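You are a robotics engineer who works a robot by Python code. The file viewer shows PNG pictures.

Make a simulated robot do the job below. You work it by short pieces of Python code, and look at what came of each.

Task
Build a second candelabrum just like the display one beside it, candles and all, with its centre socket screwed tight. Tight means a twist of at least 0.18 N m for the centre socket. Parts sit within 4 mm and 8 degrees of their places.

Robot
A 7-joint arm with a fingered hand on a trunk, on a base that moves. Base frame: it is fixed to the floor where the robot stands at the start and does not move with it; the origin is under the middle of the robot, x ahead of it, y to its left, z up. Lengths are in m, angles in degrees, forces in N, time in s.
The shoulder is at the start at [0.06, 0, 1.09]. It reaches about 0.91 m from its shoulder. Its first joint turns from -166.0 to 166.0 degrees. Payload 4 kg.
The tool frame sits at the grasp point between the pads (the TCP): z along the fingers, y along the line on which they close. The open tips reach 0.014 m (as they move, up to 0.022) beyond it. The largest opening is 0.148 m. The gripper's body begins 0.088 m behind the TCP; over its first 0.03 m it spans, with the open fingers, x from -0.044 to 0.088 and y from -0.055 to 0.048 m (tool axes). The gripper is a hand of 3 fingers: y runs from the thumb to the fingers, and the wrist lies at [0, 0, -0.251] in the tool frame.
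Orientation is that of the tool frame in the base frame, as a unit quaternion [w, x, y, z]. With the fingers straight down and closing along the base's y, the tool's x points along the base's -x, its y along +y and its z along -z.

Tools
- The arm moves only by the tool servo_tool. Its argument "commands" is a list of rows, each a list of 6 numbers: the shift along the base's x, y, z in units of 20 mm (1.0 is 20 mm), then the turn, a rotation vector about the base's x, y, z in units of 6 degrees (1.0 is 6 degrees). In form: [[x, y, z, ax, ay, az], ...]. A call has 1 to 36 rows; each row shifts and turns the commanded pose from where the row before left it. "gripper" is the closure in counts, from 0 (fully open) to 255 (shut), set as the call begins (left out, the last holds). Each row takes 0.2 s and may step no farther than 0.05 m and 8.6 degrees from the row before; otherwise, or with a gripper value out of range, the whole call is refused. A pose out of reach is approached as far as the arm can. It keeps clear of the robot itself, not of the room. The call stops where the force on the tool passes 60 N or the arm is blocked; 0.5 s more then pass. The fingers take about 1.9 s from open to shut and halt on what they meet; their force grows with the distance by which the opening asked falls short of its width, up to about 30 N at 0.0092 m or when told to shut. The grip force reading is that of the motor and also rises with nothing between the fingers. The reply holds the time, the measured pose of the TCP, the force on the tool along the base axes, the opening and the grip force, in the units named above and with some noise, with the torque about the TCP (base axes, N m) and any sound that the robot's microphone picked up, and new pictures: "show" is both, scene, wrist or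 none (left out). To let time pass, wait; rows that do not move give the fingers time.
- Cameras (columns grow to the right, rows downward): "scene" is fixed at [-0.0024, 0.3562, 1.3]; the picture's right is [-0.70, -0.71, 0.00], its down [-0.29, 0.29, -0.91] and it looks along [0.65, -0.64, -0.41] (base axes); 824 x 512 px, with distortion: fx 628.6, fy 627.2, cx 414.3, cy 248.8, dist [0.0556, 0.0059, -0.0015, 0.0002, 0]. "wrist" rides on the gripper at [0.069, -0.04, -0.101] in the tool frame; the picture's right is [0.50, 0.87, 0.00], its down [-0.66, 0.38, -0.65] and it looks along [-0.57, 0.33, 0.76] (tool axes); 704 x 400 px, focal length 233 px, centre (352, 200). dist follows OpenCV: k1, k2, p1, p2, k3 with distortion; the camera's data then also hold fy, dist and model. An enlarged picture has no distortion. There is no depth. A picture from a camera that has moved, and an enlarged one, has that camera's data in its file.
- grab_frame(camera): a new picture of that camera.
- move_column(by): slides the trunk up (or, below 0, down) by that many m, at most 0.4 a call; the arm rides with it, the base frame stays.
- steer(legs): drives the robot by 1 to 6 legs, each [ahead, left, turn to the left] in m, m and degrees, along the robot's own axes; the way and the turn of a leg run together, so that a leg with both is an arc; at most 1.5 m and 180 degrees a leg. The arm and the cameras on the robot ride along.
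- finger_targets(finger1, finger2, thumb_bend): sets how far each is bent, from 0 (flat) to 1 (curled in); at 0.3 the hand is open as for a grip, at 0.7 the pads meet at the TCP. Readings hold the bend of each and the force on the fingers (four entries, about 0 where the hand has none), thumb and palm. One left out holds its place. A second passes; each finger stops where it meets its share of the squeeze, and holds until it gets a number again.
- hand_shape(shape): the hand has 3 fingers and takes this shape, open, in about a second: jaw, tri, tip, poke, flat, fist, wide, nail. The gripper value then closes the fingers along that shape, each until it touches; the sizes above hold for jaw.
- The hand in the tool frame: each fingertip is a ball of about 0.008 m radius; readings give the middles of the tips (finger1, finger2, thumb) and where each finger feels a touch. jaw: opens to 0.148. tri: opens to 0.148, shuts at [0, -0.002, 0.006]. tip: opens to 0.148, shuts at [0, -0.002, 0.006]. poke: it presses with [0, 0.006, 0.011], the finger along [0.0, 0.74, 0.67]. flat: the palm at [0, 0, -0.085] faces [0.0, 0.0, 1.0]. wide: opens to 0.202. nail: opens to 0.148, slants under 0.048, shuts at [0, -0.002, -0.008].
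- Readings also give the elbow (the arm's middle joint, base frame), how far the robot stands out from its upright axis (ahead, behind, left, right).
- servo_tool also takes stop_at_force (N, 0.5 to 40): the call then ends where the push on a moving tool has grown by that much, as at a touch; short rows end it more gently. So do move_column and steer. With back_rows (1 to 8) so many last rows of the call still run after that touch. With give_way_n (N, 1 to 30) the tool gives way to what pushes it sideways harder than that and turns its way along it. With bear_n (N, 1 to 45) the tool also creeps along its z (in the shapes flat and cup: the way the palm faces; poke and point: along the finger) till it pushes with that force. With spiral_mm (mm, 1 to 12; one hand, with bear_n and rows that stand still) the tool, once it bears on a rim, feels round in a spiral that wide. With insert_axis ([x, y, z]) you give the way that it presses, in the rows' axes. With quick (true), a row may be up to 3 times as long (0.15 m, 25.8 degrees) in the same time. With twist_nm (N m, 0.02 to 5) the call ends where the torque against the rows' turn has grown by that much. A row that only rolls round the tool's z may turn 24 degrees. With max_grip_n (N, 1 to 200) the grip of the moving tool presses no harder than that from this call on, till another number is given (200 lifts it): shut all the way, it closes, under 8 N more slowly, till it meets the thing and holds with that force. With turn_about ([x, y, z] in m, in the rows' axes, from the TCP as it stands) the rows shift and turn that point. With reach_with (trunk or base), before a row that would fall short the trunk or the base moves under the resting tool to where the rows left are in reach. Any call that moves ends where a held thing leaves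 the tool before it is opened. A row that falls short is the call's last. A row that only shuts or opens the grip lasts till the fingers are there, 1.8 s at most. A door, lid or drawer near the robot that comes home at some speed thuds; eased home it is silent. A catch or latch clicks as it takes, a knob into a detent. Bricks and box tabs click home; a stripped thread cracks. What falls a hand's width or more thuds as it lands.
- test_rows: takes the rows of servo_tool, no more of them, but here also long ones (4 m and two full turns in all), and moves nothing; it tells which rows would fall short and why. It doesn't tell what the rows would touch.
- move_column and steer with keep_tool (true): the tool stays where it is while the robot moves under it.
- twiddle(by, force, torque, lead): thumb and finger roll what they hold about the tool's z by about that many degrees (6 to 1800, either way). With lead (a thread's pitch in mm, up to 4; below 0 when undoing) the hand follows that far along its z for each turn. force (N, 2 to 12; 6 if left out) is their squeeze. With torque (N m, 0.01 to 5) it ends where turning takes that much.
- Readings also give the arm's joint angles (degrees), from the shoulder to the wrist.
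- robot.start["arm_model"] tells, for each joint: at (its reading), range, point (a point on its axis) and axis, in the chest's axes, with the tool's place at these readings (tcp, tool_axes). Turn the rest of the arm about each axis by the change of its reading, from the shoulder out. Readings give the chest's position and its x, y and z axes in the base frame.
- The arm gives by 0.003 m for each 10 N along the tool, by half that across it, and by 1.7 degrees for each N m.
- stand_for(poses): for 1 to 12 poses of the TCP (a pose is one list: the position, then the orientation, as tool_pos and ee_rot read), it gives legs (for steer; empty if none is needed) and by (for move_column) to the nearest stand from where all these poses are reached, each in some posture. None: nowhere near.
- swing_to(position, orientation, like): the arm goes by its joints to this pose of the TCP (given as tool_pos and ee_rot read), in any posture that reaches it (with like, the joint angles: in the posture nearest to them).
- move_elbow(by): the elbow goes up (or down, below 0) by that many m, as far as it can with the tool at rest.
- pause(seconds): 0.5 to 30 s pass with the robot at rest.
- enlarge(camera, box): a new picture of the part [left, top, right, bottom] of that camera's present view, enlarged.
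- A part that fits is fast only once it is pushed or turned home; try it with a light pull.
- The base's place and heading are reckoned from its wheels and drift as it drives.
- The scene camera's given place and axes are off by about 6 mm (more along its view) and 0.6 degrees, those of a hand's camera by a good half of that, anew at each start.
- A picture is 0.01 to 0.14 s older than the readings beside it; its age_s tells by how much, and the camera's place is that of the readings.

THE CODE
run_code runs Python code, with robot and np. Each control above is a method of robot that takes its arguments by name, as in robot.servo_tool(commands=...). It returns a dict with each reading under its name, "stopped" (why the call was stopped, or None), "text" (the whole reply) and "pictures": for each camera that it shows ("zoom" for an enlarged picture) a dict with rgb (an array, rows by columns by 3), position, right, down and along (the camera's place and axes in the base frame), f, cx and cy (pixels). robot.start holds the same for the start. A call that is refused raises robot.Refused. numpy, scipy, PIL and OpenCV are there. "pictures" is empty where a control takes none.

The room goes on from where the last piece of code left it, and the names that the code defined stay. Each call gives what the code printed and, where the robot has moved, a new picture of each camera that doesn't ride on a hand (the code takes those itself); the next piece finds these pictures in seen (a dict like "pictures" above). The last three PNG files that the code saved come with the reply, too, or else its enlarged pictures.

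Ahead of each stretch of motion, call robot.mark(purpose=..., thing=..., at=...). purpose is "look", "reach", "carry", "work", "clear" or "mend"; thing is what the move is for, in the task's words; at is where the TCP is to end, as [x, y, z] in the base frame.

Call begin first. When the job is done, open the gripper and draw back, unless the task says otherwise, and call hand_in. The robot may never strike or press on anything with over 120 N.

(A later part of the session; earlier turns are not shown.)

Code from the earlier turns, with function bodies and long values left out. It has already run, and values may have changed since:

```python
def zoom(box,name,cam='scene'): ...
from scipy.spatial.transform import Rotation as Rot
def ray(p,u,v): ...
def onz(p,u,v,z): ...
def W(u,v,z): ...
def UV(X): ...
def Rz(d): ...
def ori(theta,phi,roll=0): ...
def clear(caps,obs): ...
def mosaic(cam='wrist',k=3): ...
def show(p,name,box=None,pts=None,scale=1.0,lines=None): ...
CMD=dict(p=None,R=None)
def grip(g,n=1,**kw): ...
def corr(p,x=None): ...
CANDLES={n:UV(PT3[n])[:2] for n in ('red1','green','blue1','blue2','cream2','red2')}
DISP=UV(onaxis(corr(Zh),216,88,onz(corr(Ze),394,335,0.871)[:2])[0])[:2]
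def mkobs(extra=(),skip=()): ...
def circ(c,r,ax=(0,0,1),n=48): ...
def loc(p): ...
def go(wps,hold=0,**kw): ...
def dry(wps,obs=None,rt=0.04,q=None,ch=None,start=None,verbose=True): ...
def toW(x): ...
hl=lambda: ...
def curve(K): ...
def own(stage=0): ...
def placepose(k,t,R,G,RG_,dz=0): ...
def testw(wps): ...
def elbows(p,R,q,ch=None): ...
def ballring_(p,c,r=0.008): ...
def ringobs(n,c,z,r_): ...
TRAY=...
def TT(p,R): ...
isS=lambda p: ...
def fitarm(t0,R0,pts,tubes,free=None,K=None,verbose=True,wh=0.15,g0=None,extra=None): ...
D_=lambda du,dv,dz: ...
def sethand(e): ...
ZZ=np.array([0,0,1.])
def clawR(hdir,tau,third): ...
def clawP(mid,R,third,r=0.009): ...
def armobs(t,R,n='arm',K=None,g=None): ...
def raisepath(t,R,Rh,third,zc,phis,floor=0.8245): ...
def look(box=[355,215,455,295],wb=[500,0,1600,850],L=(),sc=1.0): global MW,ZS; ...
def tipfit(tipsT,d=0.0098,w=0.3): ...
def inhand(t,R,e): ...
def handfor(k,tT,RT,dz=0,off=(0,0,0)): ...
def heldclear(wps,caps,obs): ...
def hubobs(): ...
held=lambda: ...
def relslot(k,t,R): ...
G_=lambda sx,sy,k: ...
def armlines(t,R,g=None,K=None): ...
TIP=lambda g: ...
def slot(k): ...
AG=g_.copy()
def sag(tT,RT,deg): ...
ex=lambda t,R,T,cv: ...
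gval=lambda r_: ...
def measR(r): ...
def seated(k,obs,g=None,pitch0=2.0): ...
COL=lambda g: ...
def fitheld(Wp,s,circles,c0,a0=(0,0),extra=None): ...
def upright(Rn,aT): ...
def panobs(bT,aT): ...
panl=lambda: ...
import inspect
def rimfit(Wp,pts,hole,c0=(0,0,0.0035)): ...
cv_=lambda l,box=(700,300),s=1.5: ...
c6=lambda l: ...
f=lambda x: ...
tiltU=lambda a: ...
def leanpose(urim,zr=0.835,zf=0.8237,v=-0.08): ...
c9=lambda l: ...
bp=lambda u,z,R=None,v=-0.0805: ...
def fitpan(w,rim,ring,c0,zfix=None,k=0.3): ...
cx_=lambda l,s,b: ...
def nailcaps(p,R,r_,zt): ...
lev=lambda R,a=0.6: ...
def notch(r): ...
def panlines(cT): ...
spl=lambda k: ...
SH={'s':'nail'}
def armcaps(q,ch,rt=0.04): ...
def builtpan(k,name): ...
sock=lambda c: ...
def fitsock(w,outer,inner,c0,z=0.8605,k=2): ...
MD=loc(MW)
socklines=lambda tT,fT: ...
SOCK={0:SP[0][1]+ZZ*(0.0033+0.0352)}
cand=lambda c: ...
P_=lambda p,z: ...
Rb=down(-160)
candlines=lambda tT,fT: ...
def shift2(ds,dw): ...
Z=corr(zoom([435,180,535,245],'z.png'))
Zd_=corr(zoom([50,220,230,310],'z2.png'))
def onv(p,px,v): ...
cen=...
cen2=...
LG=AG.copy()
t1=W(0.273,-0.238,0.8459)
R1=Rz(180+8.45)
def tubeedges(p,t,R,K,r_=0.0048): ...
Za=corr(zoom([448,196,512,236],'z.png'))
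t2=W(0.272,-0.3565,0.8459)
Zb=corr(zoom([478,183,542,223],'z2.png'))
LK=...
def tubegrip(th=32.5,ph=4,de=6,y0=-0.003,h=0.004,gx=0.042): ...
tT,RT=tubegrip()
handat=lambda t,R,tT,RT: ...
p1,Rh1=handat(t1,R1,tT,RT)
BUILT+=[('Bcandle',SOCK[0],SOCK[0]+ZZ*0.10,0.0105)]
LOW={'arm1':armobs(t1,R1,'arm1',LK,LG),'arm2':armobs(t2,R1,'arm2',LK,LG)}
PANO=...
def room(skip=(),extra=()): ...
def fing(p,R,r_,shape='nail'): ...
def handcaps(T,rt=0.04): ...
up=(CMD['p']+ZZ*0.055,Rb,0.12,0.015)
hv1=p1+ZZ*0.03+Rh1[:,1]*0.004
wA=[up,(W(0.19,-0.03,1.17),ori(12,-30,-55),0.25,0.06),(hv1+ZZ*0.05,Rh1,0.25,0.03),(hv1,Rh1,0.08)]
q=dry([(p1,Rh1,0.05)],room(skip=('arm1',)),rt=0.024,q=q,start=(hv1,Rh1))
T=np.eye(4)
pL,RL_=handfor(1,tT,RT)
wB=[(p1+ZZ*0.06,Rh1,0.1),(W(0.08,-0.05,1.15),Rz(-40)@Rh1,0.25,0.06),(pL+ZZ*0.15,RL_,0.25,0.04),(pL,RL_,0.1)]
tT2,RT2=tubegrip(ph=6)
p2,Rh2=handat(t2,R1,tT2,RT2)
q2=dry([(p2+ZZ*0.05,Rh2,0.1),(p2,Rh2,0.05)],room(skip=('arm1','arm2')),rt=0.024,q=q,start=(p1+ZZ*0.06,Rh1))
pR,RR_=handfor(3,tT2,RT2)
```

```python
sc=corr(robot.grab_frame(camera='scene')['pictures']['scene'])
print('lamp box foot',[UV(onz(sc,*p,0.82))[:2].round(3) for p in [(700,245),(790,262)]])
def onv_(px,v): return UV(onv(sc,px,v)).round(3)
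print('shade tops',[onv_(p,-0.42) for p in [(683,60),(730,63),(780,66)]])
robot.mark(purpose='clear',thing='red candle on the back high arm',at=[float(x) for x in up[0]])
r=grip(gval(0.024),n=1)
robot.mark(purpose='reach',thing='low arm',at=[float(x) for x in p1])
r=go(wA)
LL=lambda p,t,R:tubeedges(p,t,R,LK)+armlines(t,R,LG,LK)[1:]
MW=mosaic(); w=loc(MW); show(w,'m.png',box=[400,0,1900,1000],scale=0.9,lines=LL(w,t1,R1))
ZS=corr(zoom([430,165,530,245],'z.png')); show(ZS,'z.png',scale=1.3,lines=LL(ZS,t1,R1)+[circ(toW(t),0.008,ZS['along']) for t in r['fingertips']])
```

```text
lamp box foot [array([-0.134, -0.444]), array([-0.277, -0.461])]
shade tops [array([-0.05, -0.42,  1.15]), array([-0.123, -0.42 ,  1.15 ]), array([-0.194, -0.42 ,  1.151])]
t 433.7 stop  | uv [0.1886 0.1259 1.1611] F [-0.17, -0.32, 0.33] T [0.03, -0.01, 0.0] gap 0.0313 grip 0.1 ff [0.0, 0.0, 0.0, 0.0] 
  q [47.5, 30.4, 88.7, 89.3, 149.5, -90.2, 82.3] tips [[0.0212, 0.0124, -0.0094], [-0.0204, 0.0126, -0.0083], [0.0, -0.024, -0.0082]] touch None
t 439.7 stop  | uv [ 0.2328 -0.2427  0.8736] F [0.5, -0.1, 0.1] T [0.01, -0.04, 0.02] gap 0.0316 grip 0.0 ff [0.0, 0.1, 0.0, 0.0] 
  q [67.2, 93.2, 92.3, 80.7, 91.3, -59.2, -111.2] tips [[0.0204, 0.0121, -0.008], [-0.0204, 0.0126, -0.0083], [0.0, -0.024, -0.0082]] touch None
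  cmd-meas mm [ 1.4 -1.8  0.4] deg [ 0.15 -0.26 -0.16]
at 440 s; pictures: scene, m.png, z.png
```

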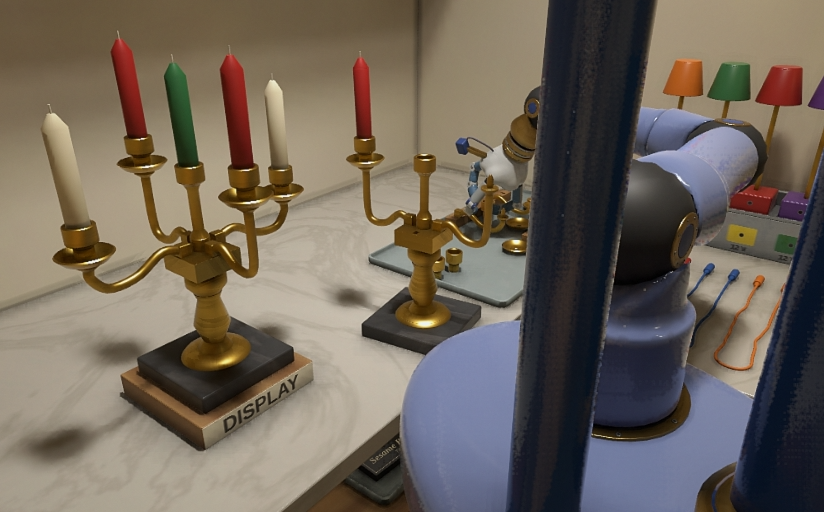

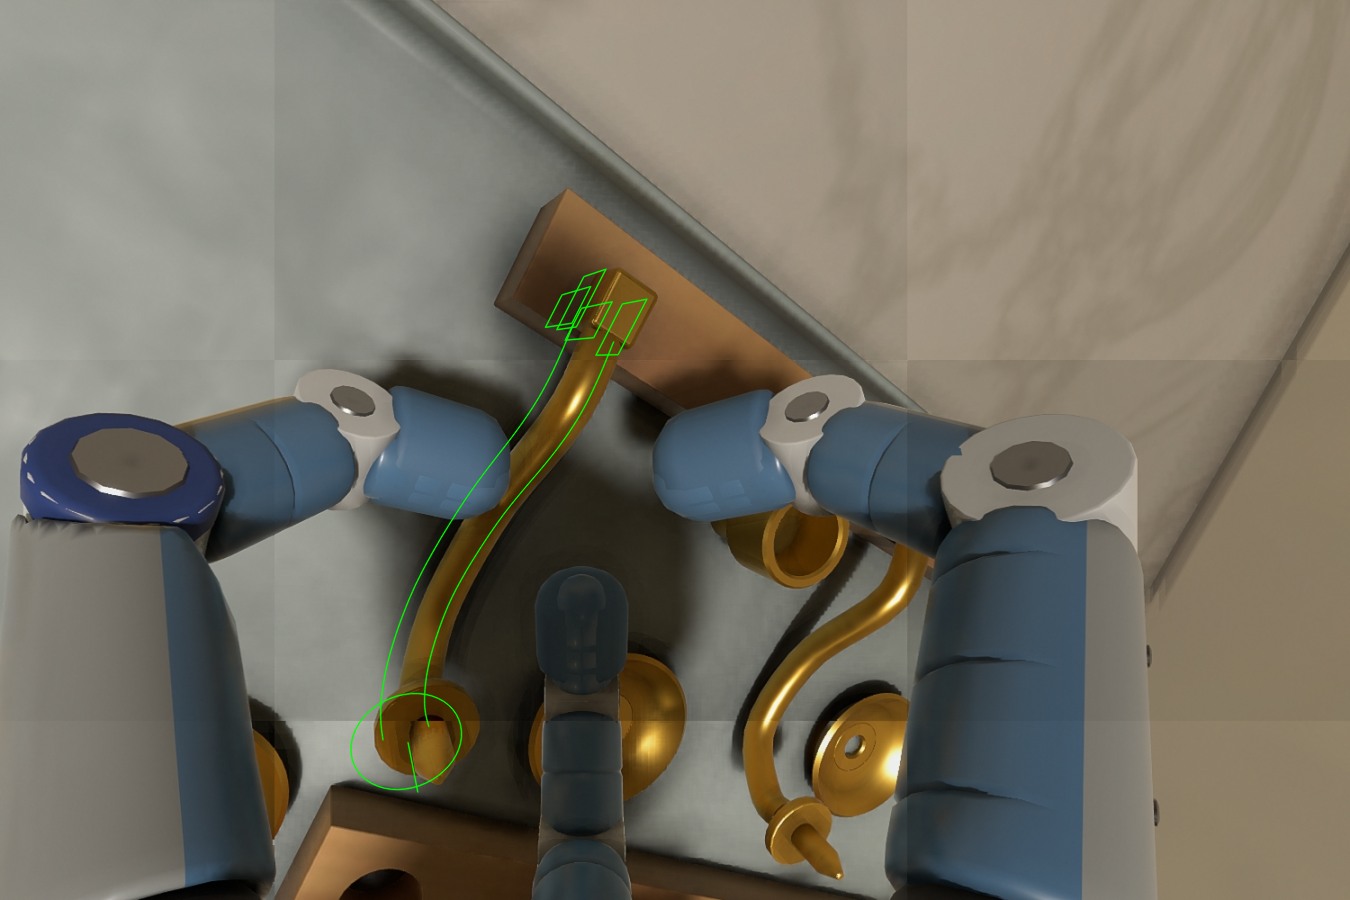

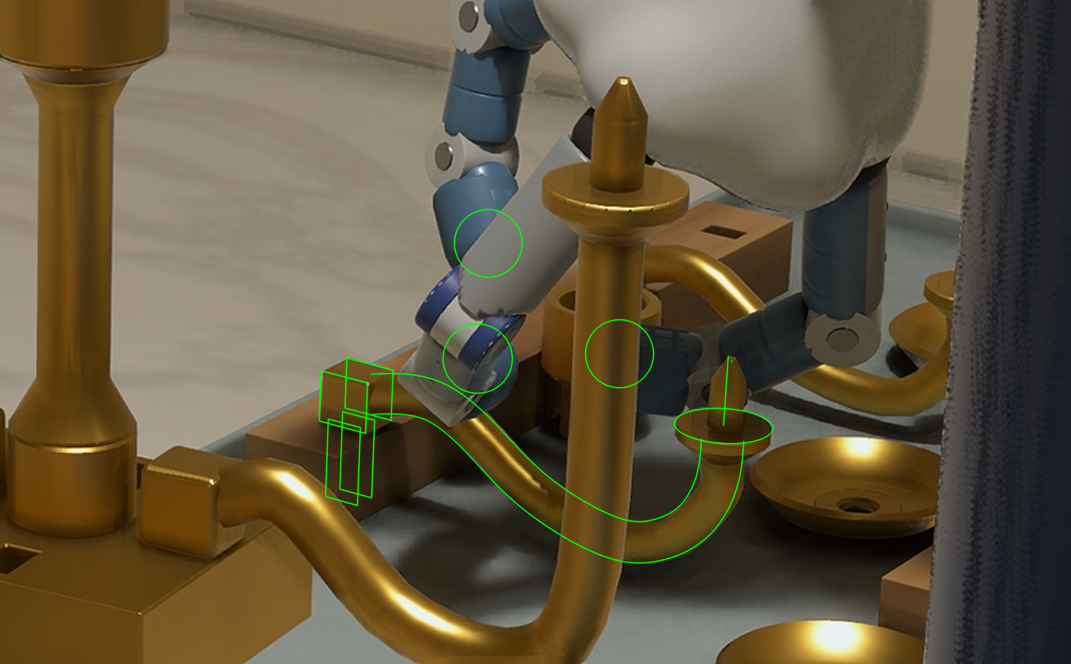

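```python
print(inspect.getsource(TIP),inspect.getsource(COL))
Wz=robot.enlarge(camera='wrist',box=[320,80,420,150])['pictures']['zoom']; Wz2=robot.enlarge(camera='wrist',box=[250,235,350,305])['pictures']['zoom']
for p,n in ((Wz,'m.png'),(Wz2,'m2.png')):
    q_=dict(p); q_['rgb']=np.clip((p['rgb']/255.)**0.65*255,0,255); show(q_,n,scale=1.5)
```

```text
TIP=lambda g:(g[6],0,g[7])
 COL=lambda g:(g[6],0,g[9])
at 440 s; pictures: m.png, m2.png
```

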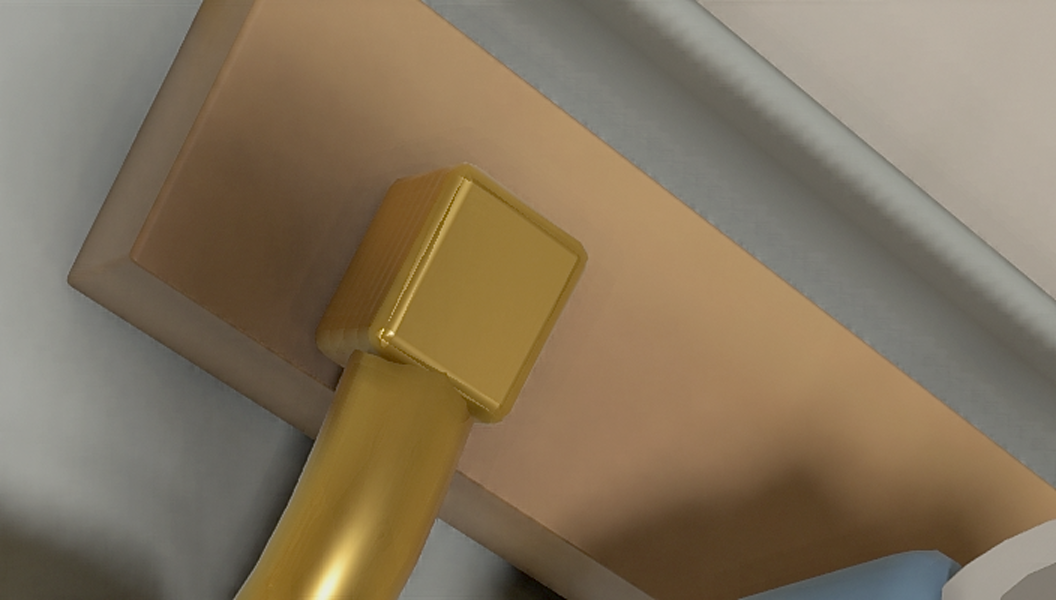

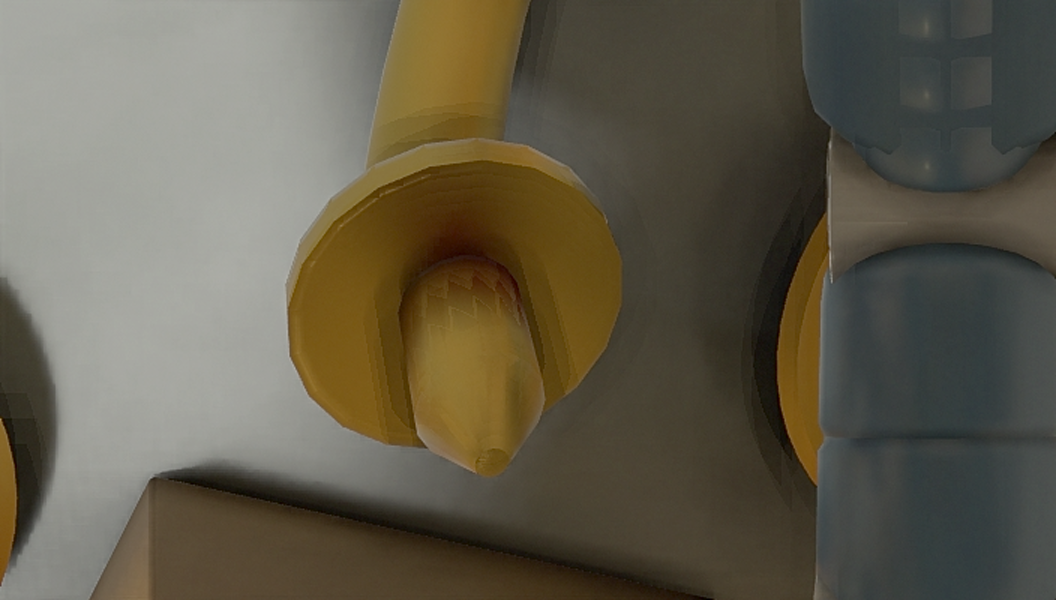

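```python
s15=lambda p:np.array(p,float)/1.5; s16=lambda p:np.array(p,float)/1.6
BT=lambda g:(g[11],0,g[2])
pts=[(Wz,G_(-1,-1,'t'),s15((461,163))),(Wz,G_(-1,1,'t'),s15((588,253))),(Wz,G_(1,1,'t'),s15((503,424))),(Wz,G_(1,-1,'t'),s15((373,338))),(Wz,G_(-1,-1,'b'),s15((394,178))),(Wz,G_(1,-1,'b'),s15((313,343))),
 (Wz2,COL,s15((456,303))),(Wz2,TIP,s15((490,461))),
 (Za,G_(-1,-1,'t'),s16((133,281))),(Za,G_(-1,1,'t'),s16((195,249))),(Za,G_(1,1,'t'),s16((308,279))),(Za,G_(1,-1,'t'),s16((246,309))),(Za,G_(1,-1,'b'),s16((241,437))),(Za,COL,s16((1121,414))),(Za,TIP,s16((1137,247)))]
tub=[(MW,cx_([(596,360),(580,400),(556,440),(470,545),(442,600),(426,660)],0.9,(400,0))),(Za,s16([(350,338),(450,375),(550,470),(650,570),(700,620),(950,698),(1060,645)]))]
t1,R1f,g1,e=fitarm(t1,R1,pts,tub,free=[6,7,9],K=LK,g0=LG)
sethand(e); w=loc(MW)
p1,Rh1=handat(t1,R1f,tT,RT)
def tipsat(p,R,rs,z=-0.0088): return [p+R@np.array([d[0]*r_,d[1]*r_,z]) for d,r_ in zip(((0.866,0.5),(-0.866,0.5),(0,-1)),rs)]
show(w,'m.png',box=[700,200,1500,950],scale=1.3,lines=LL(w,t1,R1f)+[circ(x,0.008,w['along']) for x in tipsat(p1,Rh1,(0.0172,0.012,0.0125))])
print(UV(p1),UV(CMD['p']),np.degrees(Rot.from_matrix(Rh1@CMD['R'].T).as_rotvec()))
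```

```text
arm [ 0.2751 -0.2412  0.8445] axes(uv)
 [[-1.     0.009 -0.01 ]
 [-0.009 -1.     0.007]
 [-0.01   0.007  1.   ]] 
 hand err [-0.6 -0.6  0.1] [0.01 0.11 0.03] g [  6.6   5.6  12.8   4.6   3.1  20.1 100.7  40.1   4.8  23.2  11.1   1.1] 
 res [ 0.3 -0.3  0.3 -0.1 -0.   0.1  0.   0.1  0.1  0.2 -0.2  0.4  0.1  0.2  0.1 -0.2 -0.1 -0.  -0.  -0.1  0.1 -0.   0.1  0.2  0.  -0.3  0.2  0.2 -0.1 -0.1  0.2
  0.6  0.8  0.1  0.1  0.1  0.1  0.2  0.2  0.2  0.3  0.1  0.1]
[ 0.2357 -0.245   0.8405] [ 0.233  -0.2458  0.8728] [-0.339  -0.7398  0.4985]
at 440 s; pictures: m.png
```

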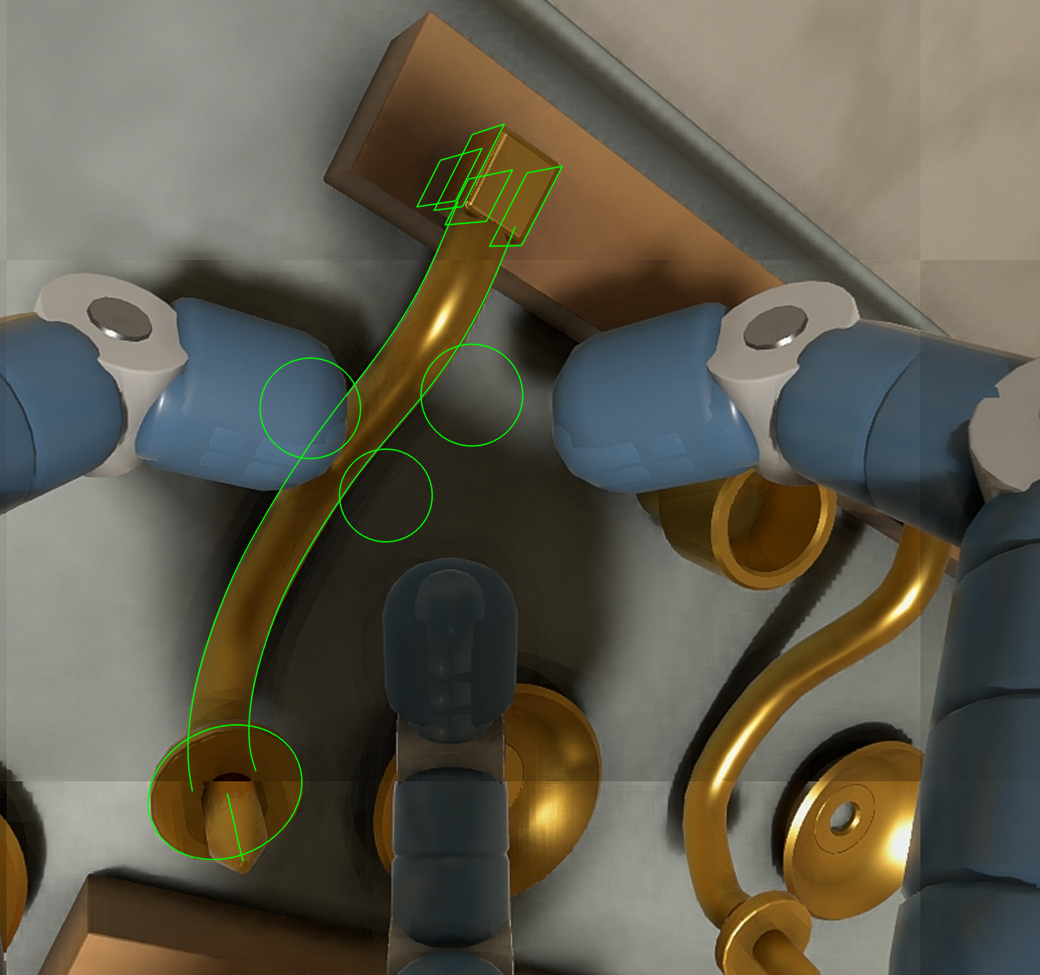

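```python
LG=g1.copy(); side=R1f[:,1]*0.0035
r=go([(p1+side+ZZ*0.018,Rh1,0.06,0.006),(p1+side,Rh1,0.04)],stop_at_force=3)
MW=mosaic(); w=loc(MW); show(w,'m.png',box=[700,200,1500,1050],scale=1.1,lines=LL(w,t1,R1f)+[circ(toW(x),0.008,w['along']) for x in r['fingertips']])
ZS=corr(zoom([445,190,525,245],'z.png')); show(ZS,'z.png',scale=1.3,lines=LL(ZS,t1,R1f)+[circ(toW(t),0.008,ZS['along']) for t in r['fingertips']])
```

```text
t 441.4 stop  | uv [ 0.2338 -0.2468  0.8419] F [-0.2, -0.1, -0.2] T [-0.03, 0.0, 0.01] gap 0.0316 grip 0.0 ff [0.0, 0.0, 0.1, 0.1] 
  q [66.8, 95.7, 90.1, 79.5, 89.9, -56.3, -112.9] tips [[0.0204, 0.0121, -0.008], [-0.0204, 0.0126, -0.0083], [0.0, -0.024, -0.0082]] touch None
  cmd-meas mm [ 1.7 -1.9 -0. ] deg [-0.03  0.   -0.27]
at 441 s; pictures: scene, m.png, z.png
```

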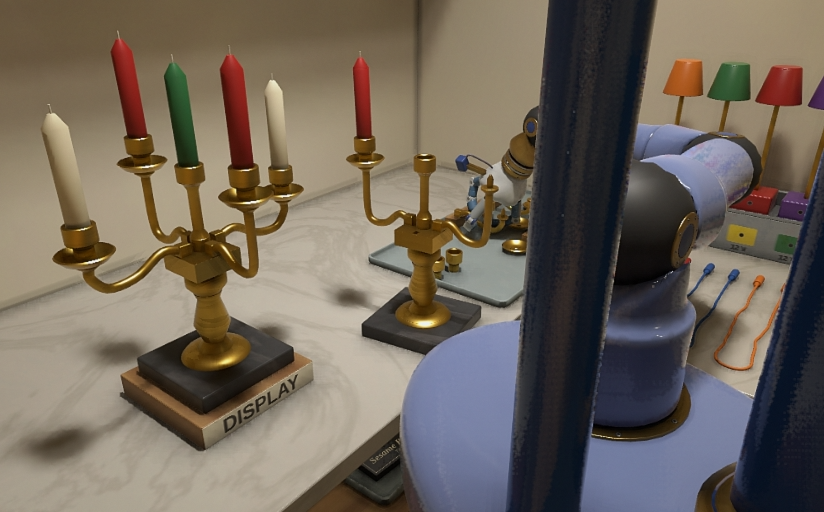

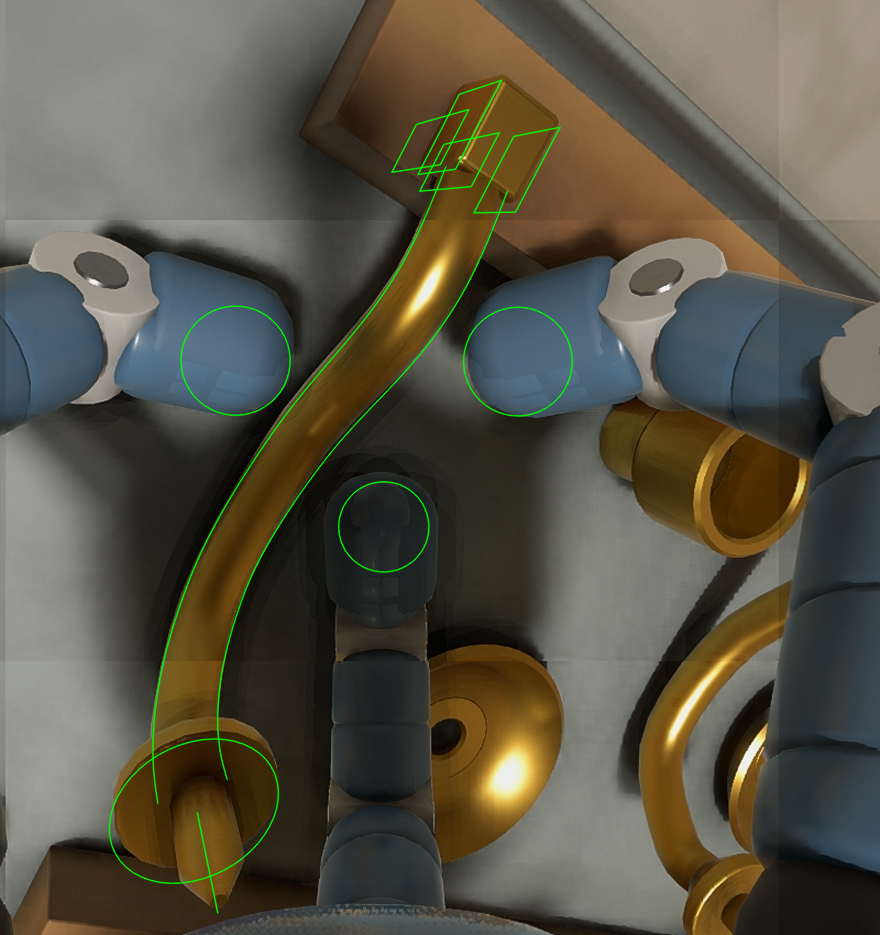

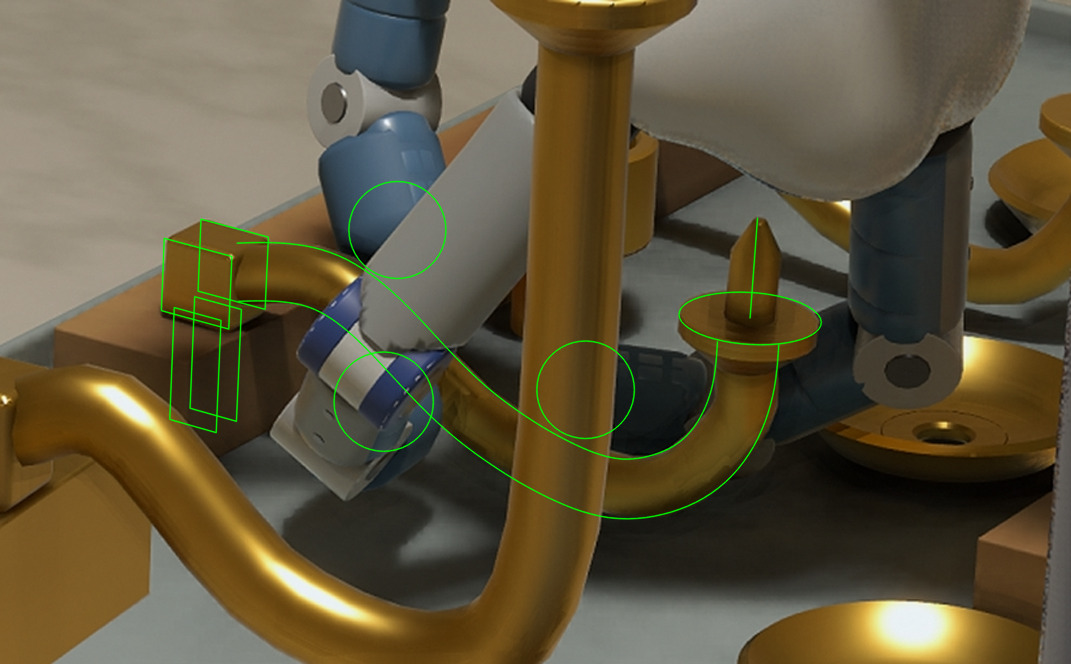

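```python
b=(700,200); P1_=lambda p:cx_([p],1.1,b)[0]
pts=[(MW,G_(-1,-1,'t'),P1_((501,73))),(MW,G_(-1,1,'t'),P1_((561,122))),(MW,G_(1,1,'t'),P1_((515,203))),(MW,G_(1,-1,'t'),P1_((457,160))),(MW,COL,P1_((197,800))),(MW,TIP,P1_((220,903)))]
tub=[(MW,cx_([(440,258),(405,318),(350,385),(270,470),(220,560),(187,680)],1.1,b))]
fix=lambda t,R,T,cv:np.r_[(t-t1)*5,Rot.from_matrix(R@R1f.T).as_rotvec()*0.3]
_,_,_,e=fitarm(t1,R1f,pts,tub,K=LK,g0=LG,extra=fix,wh=0.1)
sethand(e)
r=go([(p1,Rh1,0.012)],hold=6,gripper=255,max_grip_n=12)
tp=np.array(r['fingertips']); print('tips in arm',[(R1f.T@(toW(x)-t1)*1000).round(1).tolist() for x in tp]); print('touch in arm',[x and (R1f.T@(toW(x)-t1)*1000).round(1).tolist() for x in r['touch']]); print('touch - tip z',[x and round((x[2]-a[2])*1000,1) for x,a in zip(r['touch'],tp)])
MW=mosaic(); w=loc(MW); show(w,'m.png',box=[700,200,1500,1050],scale=1.1,lines=LL(w,t1,R1f)+[circ(toW(x),0.008,w['along']) for x in r['fingertips']])
ZS=corr(zoom([445,190,525,245],'z.png')); show(ZS,'z.png',scale=1.3,lines=LL(ZS,t1,R1f))
```

```text
arm [ 0.2751 -0.2412  0.8445] axes(uv)
 [[-1.     0.009 -0.01 ]
 [-0.009 -1.     0.007]
 [-0.01   0.007  1.   ]] 
 hand err [-1.  -0.5  0.6] [-0.19 -0.04  0.15] g [  6.6   5.6  12.8   4.6   3.1  20.1 100.7  40.1   4.8  23.2  11.1   1.1] 
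 res [ 0.2 -0.1 -0.1 -0.3  0.1  0.2 -0.1  0.2  0.   0.2 -0.2 -0.2  0.   0.2  0.4  0.5  0.4  0.1  0.   0.  -0.   0.   0.  -0. ]
t 443.5 stop  | uv [ 0.2356 -0.2428  0.8413] F [0.77, -1.44, 1.3] T [0.0, 0.0, -0.03] gap 0.0106 grip 11.4 ff [10.7, 8.1, 9.1, 0.0] 
  q [67.1, 95.8, 90.0, 80.3, 89.8, -55.9, -112.3] tips [[0.0041, 0.0055, -0.0096], [-0.0096, 0.0049, -0.0116], [-0.0007, -0.0155, -0.0094]] touch [[0.0018, 0.0036, -0.0075], [-0.0052, 0.0022, -0.0072], [-0.0013, -0.0097, -0.0083]]
  cmd-meas mm [ 0.3 -2.6  0.4] deg [ 0.5  -0.28 -0.31]
tips in arm [[41.0, 7.7, 7.2], [53.6, 8.4, 1.6], [46.0, -12.6, 2.1]]
touch in arm [[41.9, 6.2, 4.0], [47.7, 5.6, -0.1], [45.6, -6.7, 1.6]]
touch - tip z [np.float64(2.1), np.float64(4.4), np.float64(1.1)]
at 443 s; pictures: scene, m.png, z.png
```

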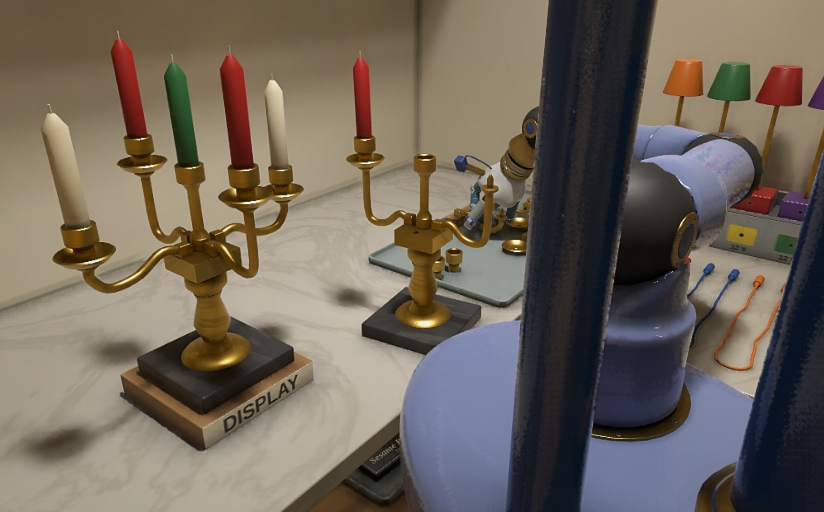

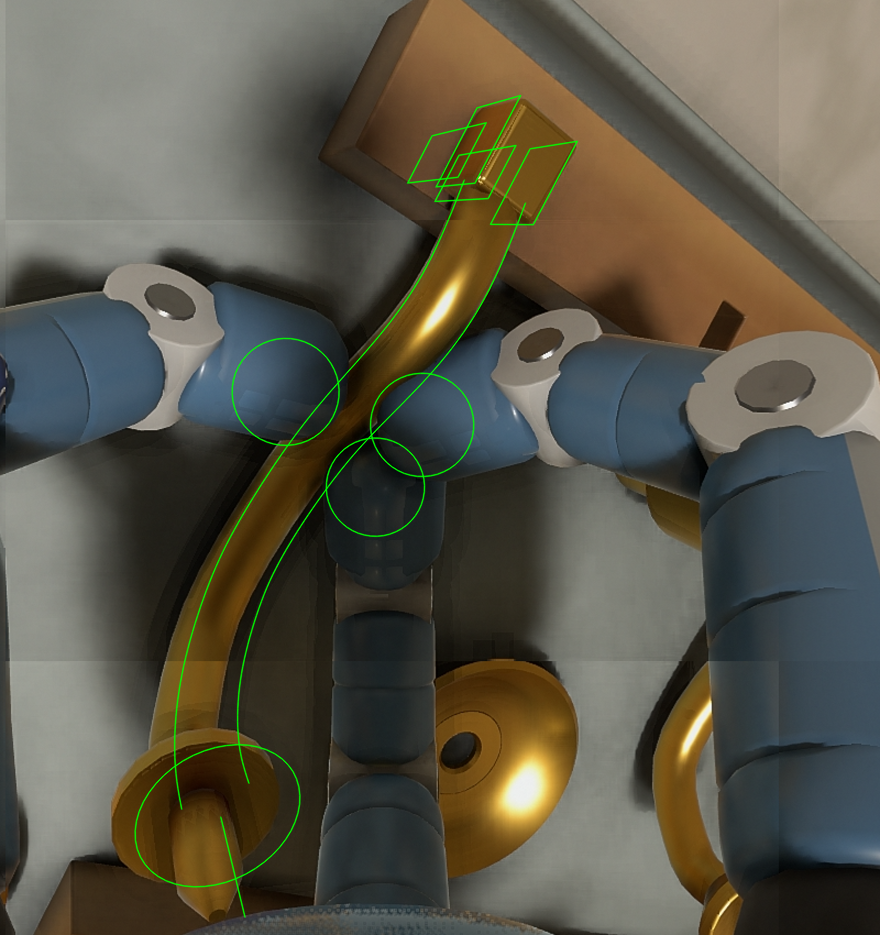

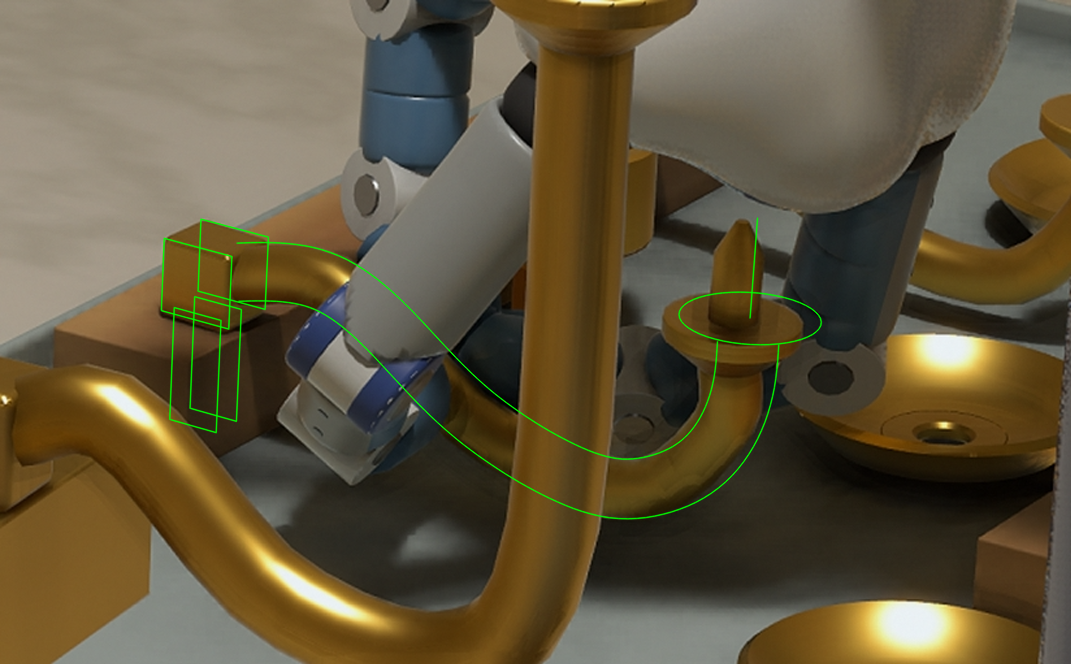

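```python
robot.mark(purpose='mend',thing='grip on the low arm',at=[float(x) for x in p1])
pn=p1-R1f[:,1]*0.0028-Rh1[:,2]*0.0005
r=grip(gval(0.027),n=1)
r=go([(pn,Rh1,0.015)],hold=1)
MW=mosaic(); w=loc(MW); show(w,'m0.png',box=[700,200,1500,1050],scale=1.1,lines=LL(w,t1,R1f)+[circ(toW(x),0.008,w['along']) for x in r['fingertips']])
r=grip(255,n=5,max_grip_n=12)
def report(r,t,R):
    tp=np.array(r['fingertips']); print('tips in arm',[(R.T@(toW(x)-t)*1000).round(1).tolist() for x in tp]); print('touch in arm',[x and (R.T@(toW(x)-t)*1000).round(1).tolist() for x in r['touch']]); print('touch - tip z',[x and float(round((x[2]-a[2])*1000,1)) for x,a in zip(r['touch'],tp)])
report(r,t1,R1f)
MW=mosaic(); w=loc(MW); show(w,'m.png',box=[700,200,1500,1050],scale=1.1,lines=LL(w,t1,R1f)+[circ(toW(x),0.008,w['along']) for x in r['fingertips']])
```

```text
t 444.7 stop  | uv [ 0.2356 -0.2425  0.8414] F [0.36, -0.66, 0.73] T [0.01, 0.01, 0.01] gap 0.0448 grip 0.1 ff [0.0, 0.0, 0.0, 0.1] 
  q [67.1, 95.8, 90.0, 80.4, 89.8, -55.8, -112.3] tips [[0.0241, 0.0137, -0.0084], [-0.0223, 0.0133, -0.0083], [-0.0005, -0.0269, -0.0078]] touch None
t 445.5 stop  | uv [ 0.2356 -0.2394  0.8411] F [0.6, 0.1, -1.0] T [0.02, 0.0, 0.01] gap 0.0381 grip 0.1 ff [0.0, 0.1, 0.0, 0.1] 
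  q [67.3, 95.7, 89.9, 81.1, 89.5, -55.7, -111.6] tips [[0.0226, 0.0142, -0.008], [-0.0229, 0.0136, -0.0088], [-0.0005, -0.0269, -0.0078]] touch None
  cmd-meas mm [-0.  -2.8  0.8] deg [ 0.44 -0.29 -0.27]
t 448.0 stop  | uv [ 0.2355 -0.2398  0.8412] F [0.44, -1.95, 1.29] T [-0.01, 0.01, -0.01] gap 0.0094 grip 12.1 ff [12.9, 0.1, 9.2, 0.0] 
  q [67.3, 95.7, 89.9, 81.0, 89.6, -55.8, -111.7] tips [[0.0032, 0.006, -0.0092], [-0.0077, 0.0039, -0.0098], [0.0002, -0.0153, -0.0095]] touch [[0.0026, 0.0031, -0.0074], None, [-0.0012, -0.0097, -0.0083]]
tips in arm [[41.7, 5.5, 6.9], [51.4, 4.5, 1.4], [45.5, -15.4, 3.1]]
touch in arm [[41.4, 2.8, 4.7], None, [45.8, -9.6, 2.0]]
touch - tip z [1.8, None, 1.2]
at 448 s; pictures: scene, m0.png, m.png
```

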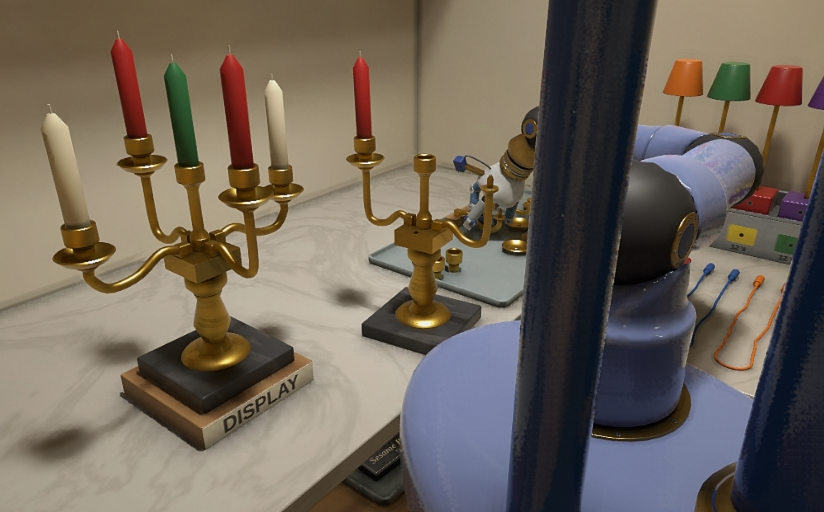

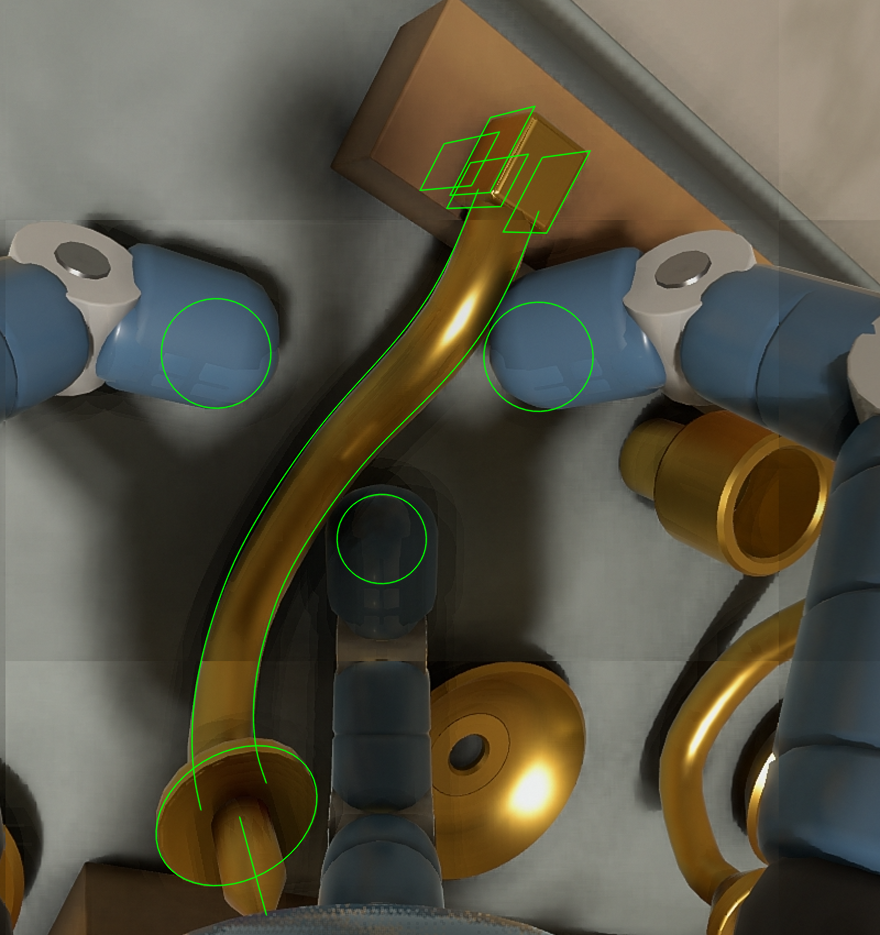

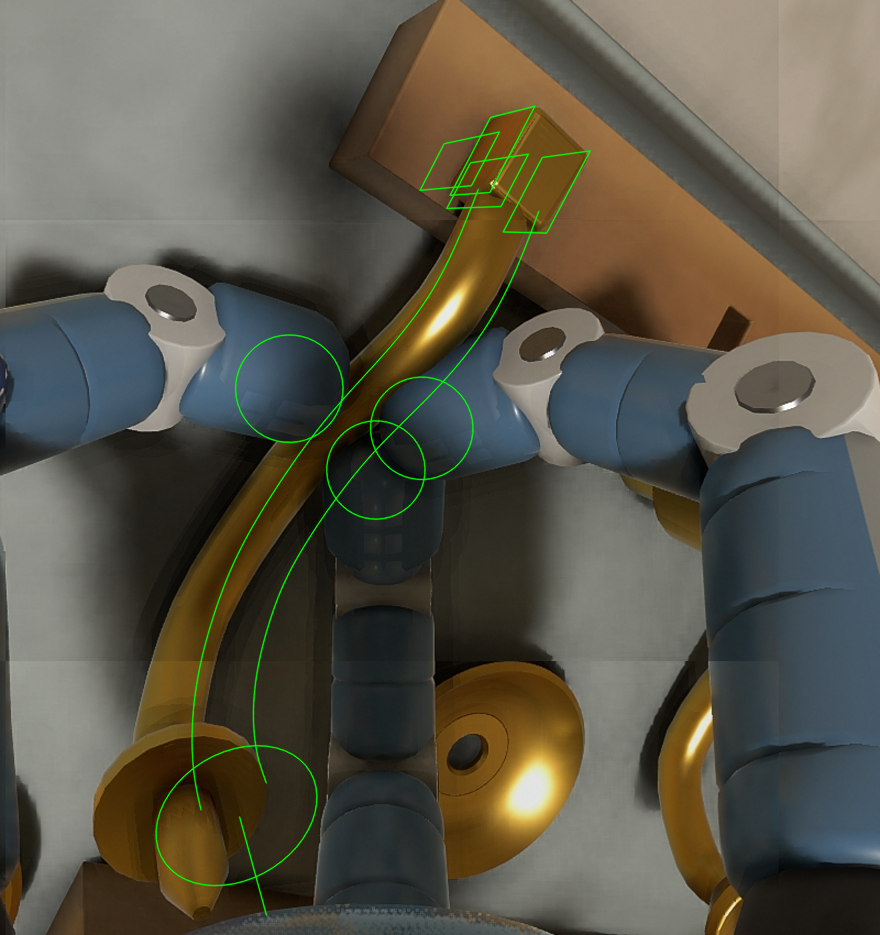

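```python
tT,RT=tubegrip(ph=0,de=0,y0=-0.0025,h=0.0037,gx=0.040)
p1,Rh1=handat(t1,R1f,tT,RT)
T=np.eye(4); T[:3,:3]=Rh1; T[:3,3]=p1; ao=armobs(t1,R1f,'arm1',LK,LG)
print('own collar',clear(handcaps(T,0.0115),[o for o in ao if o[0]=='arm1collar']),'lowest',min(min(a[2],b_[2])-r_ for n,a,b_,r_ in handcaps(T,0.022)),(p1-CMD['p'])*1000)
r=grip(gval(0.022),n=1)
r=go([(p1,Rh1,0.04)],hold=1)
MW=mosaic(); w=loc(MW); show(w,'m0.png',box=[700,200,1500,1050],scale=1.1,lines=LL(w,t1,R1f)+[circ(toW(x),0.008,w['along']) for x in r['fingertips']])
```

```text
own collar (np.float64(0.0062), 'f2p', 'arm1collar') lowest 0.8244921122943467 [ 2.8253 -1.5826  0.45  ]
t 449.4 stop  | uv [ 0.2356 -0.2392  0.8411] F [-0.01, -0.98, 0.52] T [0.04, -0.02, 0.01] gap 0.0284 grip 0.1 ff [0.4, 0.1, 0.0, 0.0] 
  q [67.3, 95.7, 89.9, 81.1, 89.5, -55.7, -111.6] tips [[0.0198, 0.0118, -0.0081], [-0.0183, 0.0108, -0.0078], [-0.0001, -0.0217, -0.0084]] touch [[0.0197, 0.0049, -0.0048], None, None]
t 451.0 stop  | uv [ 0.239  -0.2421  0.8419] F [-0.4, -0.1, 0.3] T [-0.01, 0.0, 0.05] gap 0.0278 grip 0.0 ff [0.0, 0.0, 0.0, 0.0] 
  q [65.3, 96.5, 91.7, 75.3, 95.2, -58.8, -112.5] tips [[0.0192, 0.0115, -0.0071], [-0.0183, 0.0108, -0.0078], [-0.0001, -0.0217, -0.0084]] touch None
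  cmd-meas mm [-0.4 -2.2  0.4] deg [ 0.33 -0.13 -0.21]
at 451 s; pictures: scene, m0.png
```

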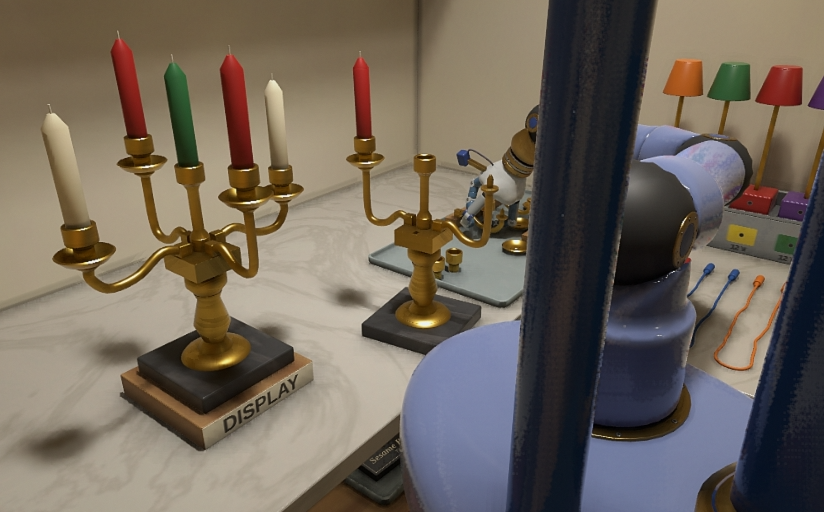

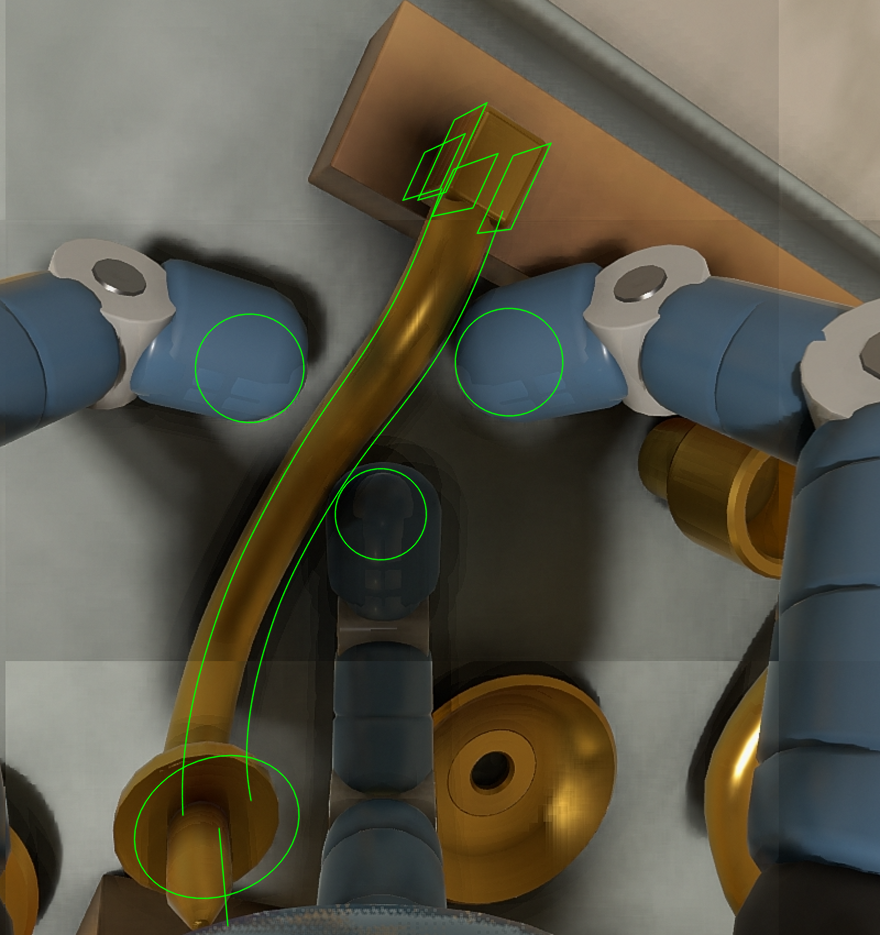

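```python
r=grip(gval(0.012),n=5,max_grip_n=16); report(r,t1,R1f); print(r['bend'])
MW=mosaic(); w=loc(MW); show(w,'m.png',box=[700,200,1500,1050],scale=1.1,lines=LL(w,t1,R1f)+[circ(toW(x),0.008,w['along']) for x in r['fingertips']])
```

```text
t 453.3 stop  | uv [ 0.2386 -0.2423  0.8421] F [-0.14, -0.3, -0.16] T [0.01, 0.01, 0.0] gap 0.0108 grip 8.1 ff [8.0, 7.5, 9.7, 0.0] 
  q [65.3, 96.5, 91.7, 75.3, 95.2, -58.8, -112.5] tips [[0.0073, 0.0071, -0.01], [-0.0069, 0.0064, -0.0097], [0.0, -0.0138, -0.0086]] touch [[0.0041, 0.0027, -0.0049], [-0.0054, 0.0021, -0.007], [-0.0002, -0.0092, -0.0081]]
tips in arm [[36.5, 9.6, 9.6], [48.3, 8.9, 1.7], [41.9, -11.3, 4.5]]
touch in arm [[36.4, 5.2, 3.5], [45.6, 4.6, 0.2], [41.8, -6.7, 3.9]]
touch - tip z [5.1, 2.7, 0.5]
[0.74, 0.75, 0.6]
at 453 s; pictures: scene, m.png
```

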